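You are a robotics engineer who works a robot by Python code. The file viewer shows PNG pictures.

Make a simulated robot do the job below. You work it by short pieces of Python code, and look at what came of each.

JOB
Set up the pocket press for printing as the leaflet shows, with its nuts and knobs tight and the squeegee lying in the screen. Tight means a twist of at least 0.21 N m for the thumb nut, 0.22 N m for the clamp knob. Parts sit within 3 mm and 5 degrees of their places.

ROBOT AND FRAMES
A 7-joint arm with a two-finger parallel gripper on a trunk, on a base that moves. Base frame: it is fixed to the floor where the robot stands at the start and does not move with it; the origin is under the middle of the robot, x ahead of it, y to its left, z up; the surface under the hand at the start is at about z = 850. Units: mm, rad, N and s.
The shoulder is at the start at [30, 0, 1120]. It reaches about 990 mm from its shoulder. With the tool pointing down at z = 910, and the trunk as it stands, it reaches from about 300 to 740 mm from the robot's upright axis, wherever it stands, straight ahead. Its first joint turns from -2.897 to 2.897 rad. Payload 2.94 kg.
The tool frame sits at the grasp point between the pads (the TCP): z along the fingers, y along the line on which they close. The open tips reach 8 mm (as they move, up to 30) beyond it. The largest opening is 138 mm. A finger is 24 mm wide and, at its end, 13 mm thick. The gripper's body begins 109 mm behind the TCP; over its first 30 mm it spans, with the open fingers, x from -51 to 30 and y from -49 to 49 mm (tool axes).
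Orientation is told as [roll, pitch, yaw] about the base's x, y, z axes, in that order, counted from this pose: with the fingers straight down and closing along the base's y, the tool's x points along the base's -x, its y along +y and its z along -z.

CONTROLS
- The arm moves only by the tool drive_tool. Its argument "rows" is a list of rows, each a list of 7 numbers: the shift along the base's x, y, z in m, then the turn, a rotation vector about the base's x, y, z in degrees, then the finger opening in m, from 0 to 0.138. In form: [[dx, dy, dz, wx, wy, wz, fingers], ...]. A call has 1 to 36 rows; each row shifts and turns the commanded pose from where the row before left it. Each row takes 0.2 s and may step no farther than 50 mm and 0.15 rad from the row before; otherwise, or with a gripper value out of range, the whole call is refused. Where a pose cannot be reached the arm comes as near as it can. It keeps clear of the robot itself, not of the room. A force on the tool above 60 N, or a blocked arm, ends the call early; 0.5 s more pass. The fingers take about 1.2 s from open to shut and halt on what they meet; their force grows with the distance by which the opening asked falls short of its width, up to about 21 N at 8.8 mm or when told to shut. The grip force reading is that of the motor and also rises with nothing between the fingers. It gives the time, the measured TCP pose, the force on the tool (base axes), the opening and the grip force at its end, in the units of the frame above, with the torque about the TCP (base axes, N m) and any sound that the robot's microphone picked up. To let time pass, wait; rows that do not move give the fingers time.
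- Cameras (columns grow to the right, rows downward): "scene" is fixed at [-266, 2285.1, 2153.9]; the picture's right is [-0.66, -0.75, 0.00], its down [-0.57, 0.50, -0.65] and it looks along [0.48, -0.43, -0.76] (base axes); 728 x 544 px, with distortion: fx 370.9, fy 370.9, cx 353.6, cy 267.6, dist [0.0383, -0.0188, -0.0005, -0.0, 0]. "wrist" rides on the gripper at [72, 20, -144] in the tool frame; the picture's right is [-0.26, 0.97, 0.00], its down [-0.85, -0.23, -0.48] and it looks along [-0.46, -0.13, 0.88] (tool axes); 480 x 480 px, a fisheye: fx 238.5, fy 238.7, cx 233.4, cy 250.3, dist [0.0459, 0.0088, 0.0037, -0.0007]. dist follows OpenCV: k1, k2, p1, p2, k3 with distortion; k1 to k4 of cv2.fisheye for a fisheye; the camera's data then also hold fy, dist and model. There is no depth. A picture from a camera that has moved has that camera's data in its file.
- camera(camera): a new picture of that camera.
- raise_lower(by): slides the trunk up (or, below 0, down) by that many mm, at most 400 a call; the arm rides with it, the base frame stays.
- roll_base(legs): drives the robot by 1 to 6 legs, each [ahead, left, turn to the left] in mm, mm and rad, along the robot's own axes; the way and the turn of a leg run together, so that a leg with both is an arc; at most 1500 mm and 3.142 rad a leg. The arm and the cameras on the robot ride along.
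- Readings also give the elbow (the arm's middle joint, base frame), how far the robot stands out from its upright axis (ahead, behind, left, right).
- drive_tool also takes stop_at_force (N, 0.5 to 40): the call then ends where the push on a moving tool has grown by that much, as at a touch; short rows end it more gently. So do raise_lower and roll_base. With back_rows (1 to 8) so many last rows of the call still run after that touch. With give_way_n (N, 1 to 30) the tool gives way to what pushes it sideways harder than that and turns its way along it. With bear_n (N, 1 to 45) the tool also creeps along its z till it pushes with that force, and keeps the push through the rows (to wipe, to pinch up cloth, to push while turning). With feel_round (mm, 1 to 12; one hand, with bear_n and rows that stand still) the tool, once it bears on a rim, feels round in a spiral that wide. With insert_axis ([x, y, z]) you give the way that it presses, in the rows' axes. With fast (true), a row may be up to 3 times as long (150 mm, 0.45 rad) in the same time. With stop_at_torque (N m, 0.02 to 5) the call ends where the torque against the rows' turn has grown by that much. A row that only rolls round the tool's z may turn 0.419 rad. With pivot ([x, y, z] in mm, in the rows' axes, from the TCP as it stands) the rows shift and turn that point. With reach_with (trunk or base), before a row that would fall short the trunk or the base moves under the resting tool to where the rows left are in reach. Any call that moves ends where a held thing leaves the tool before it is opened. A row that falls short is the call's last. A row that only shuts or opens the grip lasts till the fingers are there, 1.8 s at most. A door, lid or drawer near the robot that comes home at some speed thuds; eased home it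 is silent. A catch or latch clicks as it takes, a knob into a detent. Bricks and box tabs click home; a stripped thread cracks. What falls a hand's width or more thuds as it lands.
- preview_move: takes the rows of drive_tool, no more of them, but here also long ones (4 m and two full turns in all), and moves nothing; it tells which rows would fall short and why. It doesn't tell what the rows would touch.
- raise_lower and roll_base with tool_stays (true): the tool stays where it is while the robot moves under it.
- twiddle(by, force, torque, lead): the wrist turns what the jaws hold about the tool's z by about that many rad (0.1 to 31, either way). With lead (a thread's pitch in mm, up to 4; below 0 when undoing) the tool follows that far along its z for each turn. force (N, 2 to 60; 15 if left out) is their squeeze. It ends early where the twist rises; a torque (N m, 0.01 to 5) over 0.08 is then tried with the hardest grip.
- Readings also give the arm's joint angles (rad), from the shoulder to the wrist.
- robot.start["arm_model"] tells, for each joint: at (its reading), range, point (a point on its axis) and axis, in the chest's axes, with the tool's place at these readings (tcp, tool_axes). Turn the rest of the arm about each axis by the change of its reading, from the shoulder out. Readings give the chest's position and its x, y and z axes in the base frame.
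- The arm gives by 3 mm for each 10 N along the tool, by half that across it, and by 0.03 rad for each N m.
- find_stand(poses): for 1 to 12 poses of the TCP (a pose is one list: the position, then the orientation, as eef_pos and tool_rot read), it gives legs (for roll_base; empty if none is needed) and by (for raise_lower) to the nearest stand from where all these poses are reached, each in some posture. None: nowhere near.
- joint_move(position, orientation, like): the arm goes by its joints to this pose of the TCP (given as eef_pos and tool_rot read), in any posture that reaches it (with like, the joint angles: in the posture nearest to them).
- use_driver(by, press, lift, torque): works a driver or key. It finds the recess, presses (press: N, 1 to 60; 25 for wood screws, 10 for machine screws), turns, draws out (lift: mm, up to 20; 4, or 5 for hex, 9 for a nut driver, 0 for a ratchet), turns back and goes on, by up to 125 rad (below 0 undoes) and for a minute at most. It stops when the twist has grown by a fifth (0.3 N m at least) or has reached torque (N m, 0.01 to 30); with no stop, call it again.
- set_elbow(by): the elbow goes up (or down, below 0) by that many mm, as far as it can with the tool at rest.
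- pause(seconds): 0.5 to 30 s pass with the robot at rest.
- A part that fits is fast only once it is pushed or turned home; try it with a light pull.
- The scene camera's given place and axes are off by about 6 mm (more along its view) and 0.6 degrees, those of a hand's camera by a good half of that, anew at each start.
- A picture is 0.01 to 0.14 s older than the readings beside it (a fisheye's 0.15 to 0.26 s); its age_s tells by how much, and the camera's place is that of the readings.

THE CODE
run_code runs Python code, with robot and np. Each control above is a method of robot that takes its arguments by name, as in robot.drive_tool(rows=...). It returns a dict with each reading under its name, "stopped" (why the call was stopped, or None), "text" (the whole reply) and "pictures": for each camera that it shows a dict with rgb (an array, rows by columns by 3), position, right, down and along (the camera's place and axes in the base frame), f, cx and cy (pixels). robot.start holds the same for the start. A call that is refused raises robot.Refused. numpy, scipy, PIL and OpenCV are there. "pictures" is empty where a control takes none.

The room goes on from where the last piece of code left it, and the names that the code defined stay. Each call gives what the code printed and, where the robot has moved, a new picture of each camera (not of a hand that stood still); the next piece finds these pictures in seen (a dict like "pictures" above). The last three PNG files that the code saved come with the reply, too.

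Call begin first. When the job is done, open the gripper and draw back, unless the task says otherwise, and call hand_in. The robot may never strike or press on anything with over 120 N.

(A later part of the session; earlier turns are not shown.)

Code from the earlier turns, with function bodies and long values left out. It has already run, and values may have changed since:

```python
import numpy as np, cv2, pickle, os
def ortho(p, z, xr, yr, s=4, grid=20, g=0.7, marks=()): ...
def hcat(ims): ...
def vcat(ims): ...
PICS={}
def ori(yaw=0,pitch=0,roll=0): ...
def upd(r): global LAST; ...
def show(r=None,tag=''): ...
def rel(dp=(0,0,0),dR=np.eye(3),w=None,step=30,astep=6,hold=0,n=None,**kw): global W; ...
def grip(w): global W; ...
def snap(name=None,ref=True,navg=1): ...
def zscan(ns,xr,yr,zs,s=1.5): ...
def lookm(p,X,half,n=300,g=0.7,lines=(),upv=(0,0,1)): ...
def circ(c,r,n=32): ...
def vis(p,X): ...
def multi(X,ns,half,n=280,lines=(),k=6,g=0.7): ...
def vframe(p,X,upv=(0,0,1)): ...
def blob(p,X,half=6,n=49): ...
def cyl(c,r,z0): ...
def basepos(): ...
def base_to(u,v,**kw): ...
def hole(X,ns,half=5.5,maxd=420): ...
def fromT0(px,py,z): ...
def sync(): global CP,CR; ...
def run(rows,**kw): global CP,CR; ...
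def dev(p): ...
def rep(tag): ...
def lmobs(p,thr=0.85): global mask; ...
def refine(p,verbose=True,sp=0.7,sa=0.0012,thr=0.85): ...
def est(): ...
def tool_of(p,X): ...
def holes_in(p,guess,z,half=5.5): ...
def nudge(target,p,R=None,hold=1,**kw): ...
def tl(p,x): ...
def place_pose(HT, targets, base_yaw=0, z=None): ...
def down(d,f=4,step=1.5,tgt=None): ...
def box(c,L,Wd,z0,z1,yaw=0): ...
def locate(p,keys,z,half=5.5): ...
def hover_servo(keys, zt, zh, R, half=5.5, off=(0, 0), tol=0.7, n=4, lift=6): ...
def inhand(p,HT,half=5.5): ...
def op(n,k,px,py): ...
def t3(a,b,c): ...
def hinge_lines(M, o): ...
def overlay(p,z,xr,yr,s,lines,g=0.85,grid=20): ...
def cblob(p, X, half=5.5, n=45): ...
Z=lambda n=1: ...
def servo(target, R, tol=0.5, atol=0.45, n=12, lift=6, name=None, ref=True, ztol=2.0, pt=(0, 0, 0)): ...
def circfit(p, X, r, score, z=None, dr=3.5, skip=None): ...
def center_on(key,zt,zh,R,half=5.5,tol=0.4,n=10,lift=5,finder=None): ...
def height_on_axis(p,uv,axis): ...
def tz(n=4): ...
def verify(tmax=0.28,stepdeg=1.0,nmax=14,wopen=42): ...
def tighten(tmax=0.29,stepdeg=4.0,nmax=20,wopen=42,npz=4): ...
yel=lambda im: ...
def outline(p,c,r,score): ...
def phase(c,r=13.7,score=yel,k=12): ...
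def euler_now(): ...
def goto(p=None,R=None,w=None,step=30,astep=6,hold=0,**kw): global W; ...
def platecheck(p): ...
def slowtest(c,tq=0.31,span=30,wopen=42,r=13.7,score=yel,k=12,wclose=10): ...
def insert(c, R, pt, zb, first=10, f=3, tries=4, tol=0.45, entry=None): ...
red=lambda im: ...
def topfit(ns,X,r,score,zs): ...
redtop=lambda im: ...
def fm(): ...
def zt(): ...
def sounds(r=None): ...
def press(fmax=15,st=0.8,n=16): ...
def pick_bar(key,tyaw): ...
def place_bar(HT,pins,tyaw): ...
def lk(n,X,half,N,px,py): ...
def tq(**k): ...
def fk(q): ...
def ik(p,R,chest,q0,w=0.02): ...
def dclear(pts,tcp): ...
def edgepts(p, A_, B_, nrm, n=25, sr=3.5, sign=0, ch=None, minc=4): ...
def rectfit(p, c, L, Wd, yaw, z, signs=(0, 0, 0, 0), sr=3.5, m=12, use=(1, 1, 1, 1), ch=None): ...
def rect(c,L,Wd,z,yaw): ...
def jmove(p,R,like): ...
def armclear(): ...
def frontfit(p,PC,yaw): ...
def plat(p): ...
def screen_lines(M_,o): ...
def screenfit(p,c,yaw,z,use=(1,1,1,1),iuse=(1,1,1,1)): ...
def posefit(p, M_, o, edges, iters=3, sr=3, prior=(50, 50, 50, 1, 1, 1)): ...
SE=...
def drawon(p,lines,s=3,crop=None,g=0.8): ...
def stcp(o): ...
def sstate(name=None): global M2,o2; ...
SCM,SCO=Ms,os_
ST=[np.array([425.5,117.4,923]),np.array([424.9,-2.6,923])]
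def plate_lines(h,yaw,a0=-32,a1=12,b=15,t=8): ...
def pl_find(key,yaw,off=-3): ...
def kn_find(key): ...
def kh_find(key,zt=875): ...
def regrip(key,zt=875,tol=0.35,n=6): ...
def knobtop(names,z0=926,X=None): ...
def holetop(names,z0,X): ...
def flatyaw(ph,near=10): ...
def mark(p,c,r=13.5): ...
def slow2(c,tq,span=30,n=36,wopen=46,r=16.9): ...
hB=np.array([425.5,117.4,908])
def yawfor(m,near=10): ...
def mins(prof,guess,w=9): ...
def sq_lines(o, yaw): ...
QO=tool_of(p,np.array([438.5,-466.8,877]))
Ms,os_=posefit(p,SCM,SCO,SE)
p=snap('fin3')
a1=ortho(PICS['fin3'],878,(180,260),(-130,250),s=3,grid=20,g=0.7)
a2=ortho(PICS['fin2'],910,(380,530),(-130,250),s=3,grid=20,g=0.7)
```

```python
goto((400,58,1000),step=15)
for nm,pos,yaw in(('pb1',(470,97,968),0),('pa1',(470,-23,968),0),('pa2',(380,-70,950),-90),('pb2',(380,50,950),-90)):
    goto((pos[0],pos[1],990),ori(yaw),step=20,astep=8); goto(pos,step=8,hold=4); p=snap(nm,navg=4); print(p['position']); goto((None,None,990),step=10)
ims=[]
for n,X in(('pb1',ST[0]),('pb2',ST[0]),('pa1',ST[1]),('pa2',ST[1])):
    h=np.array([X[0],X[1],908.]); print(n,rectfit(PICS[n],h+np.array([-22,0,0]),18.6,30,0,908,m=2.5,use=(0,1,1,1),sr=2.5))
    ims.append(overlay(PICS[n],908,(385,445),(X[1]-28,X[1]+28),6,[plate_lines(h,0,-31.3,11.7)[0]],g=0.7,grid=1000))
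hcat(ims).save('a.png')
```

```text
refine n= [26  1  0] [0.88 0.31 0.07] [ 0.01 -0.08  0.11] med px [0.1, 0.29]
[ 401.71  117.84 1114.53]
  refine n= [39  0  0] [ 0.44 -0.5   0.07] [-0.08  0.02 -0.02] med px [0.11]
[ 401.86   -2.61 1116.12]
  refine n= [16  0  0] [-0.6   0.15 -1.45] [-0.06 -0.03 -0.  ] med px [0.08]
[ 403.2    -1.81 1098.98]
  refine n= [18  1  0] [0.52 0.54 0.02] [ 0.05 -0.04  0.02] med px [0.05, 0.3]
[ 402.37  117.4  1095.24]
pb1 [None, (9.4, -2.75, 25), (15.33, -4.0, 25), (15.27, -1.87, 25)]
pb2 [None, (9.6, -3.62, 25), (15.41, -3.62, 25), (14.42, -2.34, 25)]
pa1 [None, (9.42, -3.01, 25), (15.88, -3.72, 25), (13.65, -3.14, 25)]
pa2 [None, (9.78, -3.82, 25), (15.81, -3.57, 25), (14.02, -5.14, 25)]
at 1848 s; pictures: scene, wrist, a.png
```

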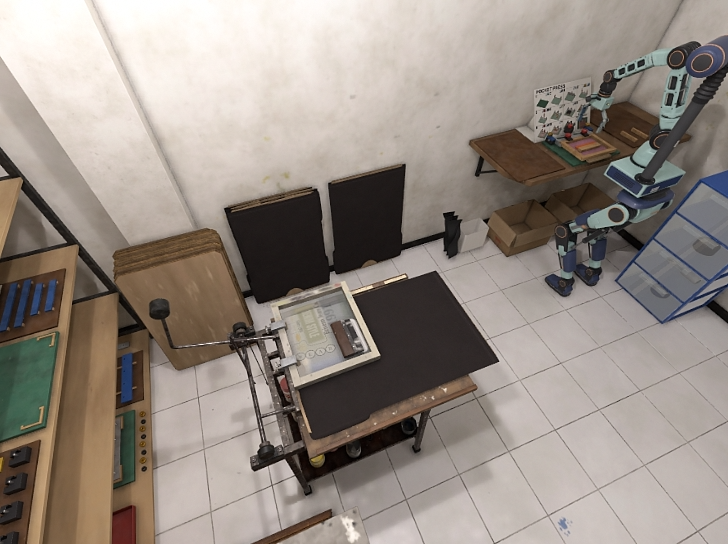

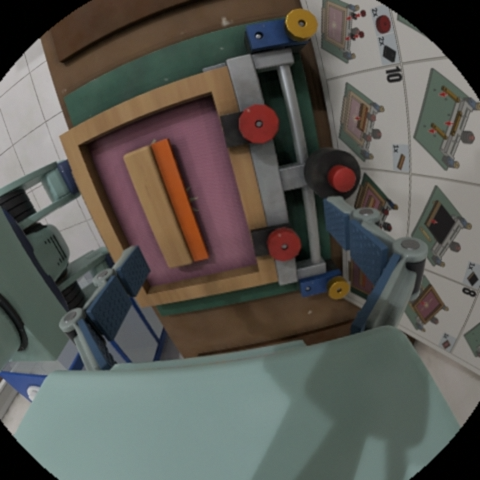

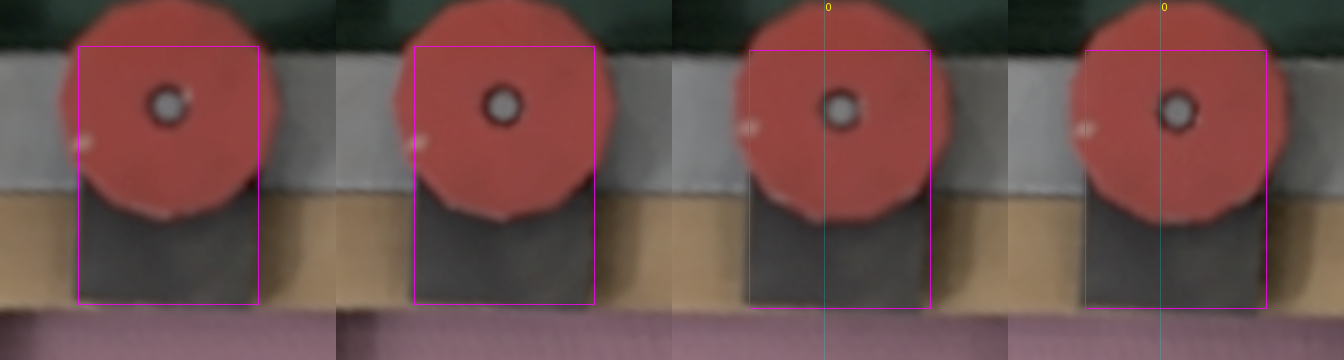

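```python
def pang(n,X):
    h=np.array([X[0],X[1],908.]); r=rectfit(PICS[n],h+np.array([-24,0,0]),14.6,30,0,908,m=1.5,use=(0,1,1,1),sr=2.5)
    return [None if x is None else (x[0],x[1]) for x in r[1:]]
for n in('ca10','ka7','ka10','ka12','ka13','ka14','ka15','kb3','kb7','kb8','kb12','sq7','fin2','pa1','pa2'): print('A',n,pang(n,ST[1]))
for n in('cb10','kb7','kb10','kb12','kb13','kb14','sq7','fin2','pb1','pb2'): print('B',n,pang(n,ST[0]))
ims=[overlay(PICS[n],908,(385,445),(ST[1][1]-24,ST[1][1]+24),4.5,[plate_lines(np.array([424.9,-2.6,908]),0,-31.3,11.7)[0]],g=0.7,grid=1000) for n in('ca10','ka7','ka10','ka12','ka15','pa1')]
ims2=[overlay(PICS[n],908,(385,445),(ST[0][1]-24,ST[0][1]+24),4.5,[plate_lines(hB,0,-31.3,11.7)[0]],g=0.7,grid=1000) for n in('cb10','kb7','kb10','kb12','kb14','pb1')]
vcat([hcat(ims),hcat(ims2)]).save('a.png')
```

```text
A ca10 [(8.71, -0.17), (14.87, 0.37), (15.06, 2.31)]
A ka7 [(8.6, 0.06), (14.85, -0.02), (15.54, -2.16)]
A ka10 [(8.56, 0.37), (14.85, 0.01), (15.38, -3.15)]
A ka12 [(8.77, 0.27), (15.12, 1.53), (14.89, -1.61)]
A ka13 [(8.12, -0.87), (16.87, -0.97), (14.49, 1.44)]
A ka14 [(8.43, -1.83), (16.63, -2.94), (14.2, -0.35)]
A ka15 [(8.26, -1.08), (16.82, -1.3), (13.93, -1.95)]
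A kb3 [(8.01, -2.03), (16.74, 4.59), (16.12, -2.66)]
A kb7 [(8.82, 0.61), (16.49, -1.04), (13.92, -2.67)]
A kb8 [(7.89, -3.05), (16.61, -3.43), (13.43, -4.01)]
A kb12 [(9.04, -0.89), (16.49, -1.95), (13.84, -2.07)]
A sq7 [(9.21, 0.85), (16.09, -2.62), (14.25, -4.0)]
A fin2 [(7.4, -3.3), (17.01, -0.5), (16.48, 1.29)]
A pa1 [(7.42, -2.86), (15.99, -3.82), (13.53, -3.43)]
A pa2 [(7.78, -3.69), (15.93, -3.93), (13.84, -3.67)]
B cb10 [(8.43, -0.48), (14.25, -0.96), (15.25, -5.16)]
B kb7 [(9.02, 0.07), (14.56, -0.96), (16.62, -6.95)]
B kb10 [(8.97, -0.31), (14.56, -0.44), (16.84, -1.67)]
B kb12 [(9.01, -0.03), (14.58, 1.97), (16.94, 0.33)]
B kb13 [(7.78, -1.11), (16.72, -1.23), (15.94, -12.79)]
B kb14 [(8.7, -2.12), (15.82, -2.95), (16.72, -4.23)]
B sq7 [(7.64, -3.34), (15.42, -3.19), (15.6, 15.0)]
B fin2 [(7.18, -3.24), (15.42, -3.16), (13.78, -4.87)]
B pb1 [(7.39, -2.69), (15.47, -3.56), (15.32, -4.72)]
B pb2 [(7.59, -3.46), (15.53, -3.37), (14.34, -2.41)]
at 1848 s; pictures: a.png
```

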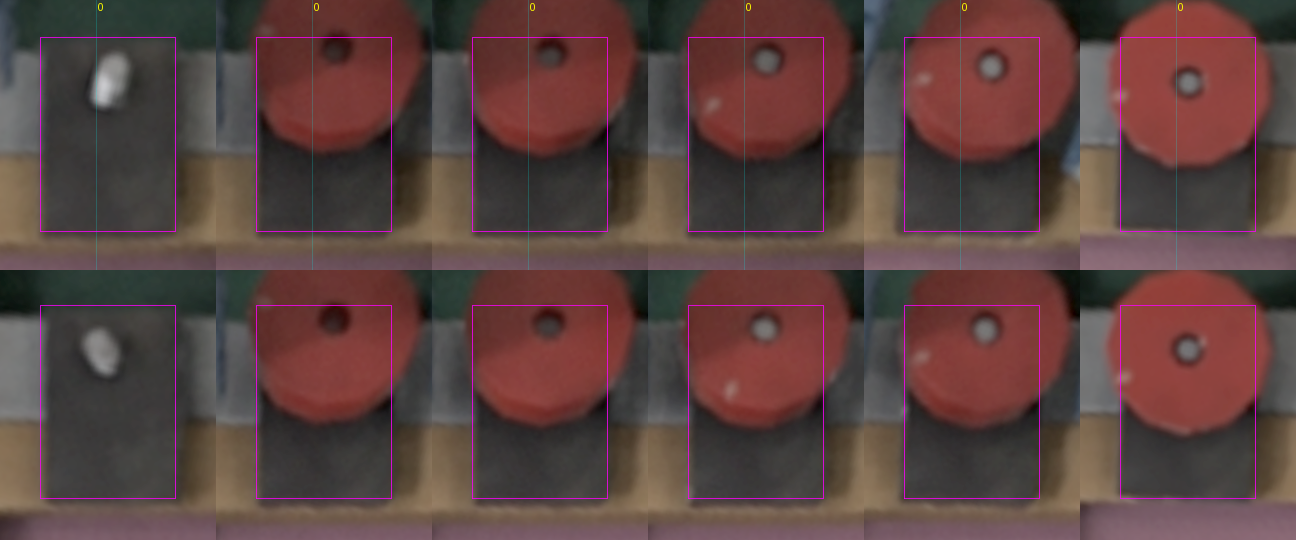

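```python
goto((380,58,1060),ori(0),w=138,step=15,astep=8); goto((350,58,1130),step=15,hold=2)
base_to(-120,66); sync()
upd(robot.pause(seconds=3)); show(); print(sounds())
p=snap('fin9'); Ms,os_=posefit(p,SCM,SCO,SE)
ortho(p,898,(150,560),(-560,620),s=1.2,grid=1000,g=0.7).save('a.png')
```

```text
t 1853.6 pos [ 261.8  102.3 1130.9] rpy [ 0.3  0.1 -0.1] F [ 0.2 -0.3  0.7] T [-0.   -0.02 -0.01] w 137.8 gf 0.0 stop None
   | stops so far: 1
base (array([-120.13,   66.64]), 0.022999999999999965)
 t 1856.6 pos [ 261.5  102.4 1130.8] rpy [ 0.3  0.1 -0.1] F [0.3 0.6 1. ] T [-0.04  0.01 -0.02] w 137.8 gf 0.0 stop None
   | mean force: [-0.12, 0.02, -0.12]
   | stops so far: 1
[]
  refine n= [35  1  0] [-0.44  0.53  0.47] [-0.04  0.01  0.07] med px [0.17, 0.06]
  posefit [317.26  59.06 900.62] [-0.3   0.27 -0.47] med px 0.14 [0, 20, 20, 20, 13, 20, 20, 20]
at 1857 s; pictures: scene, wrist, a.png
```

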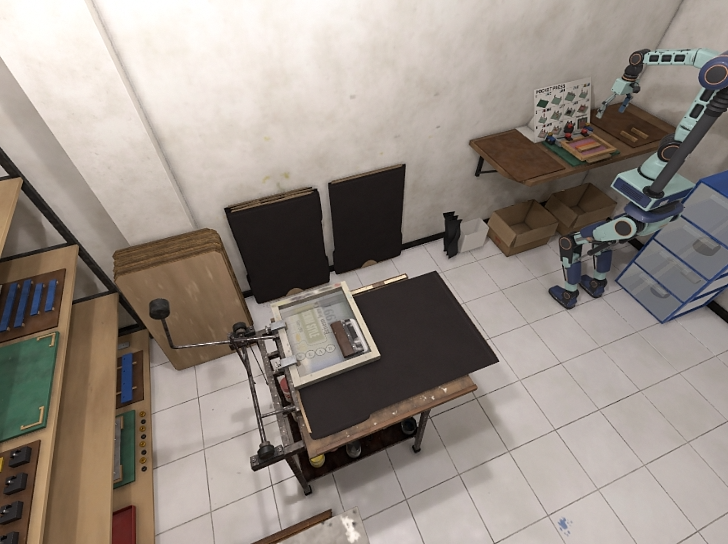

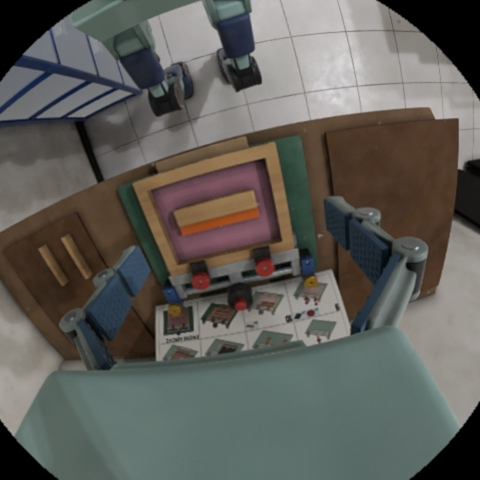

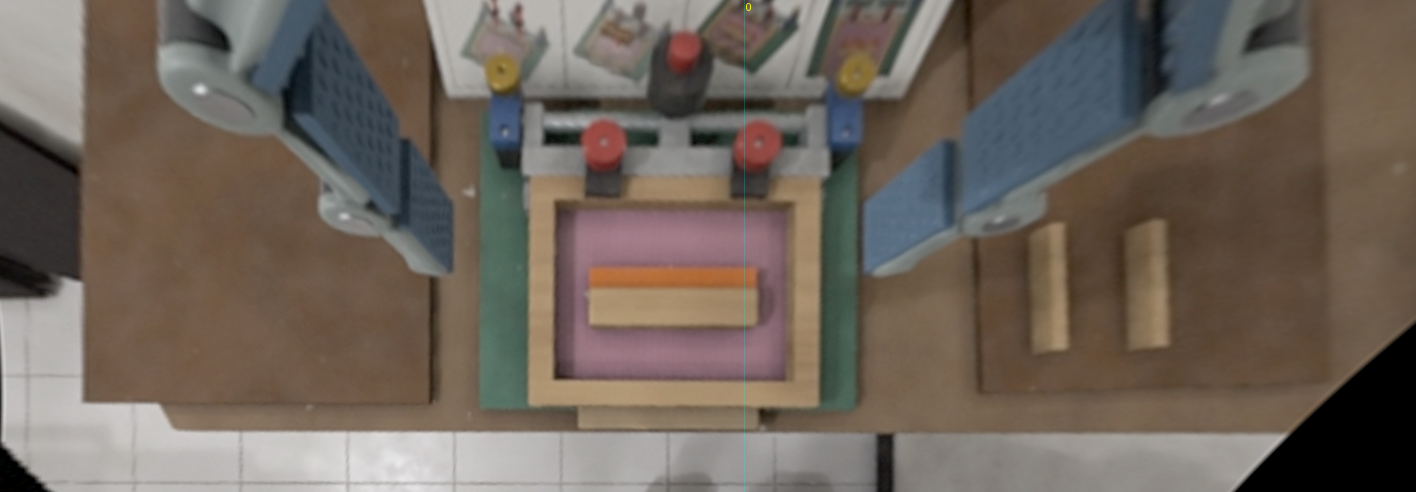

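Request:
hand_in()

```text
Handed in.
```

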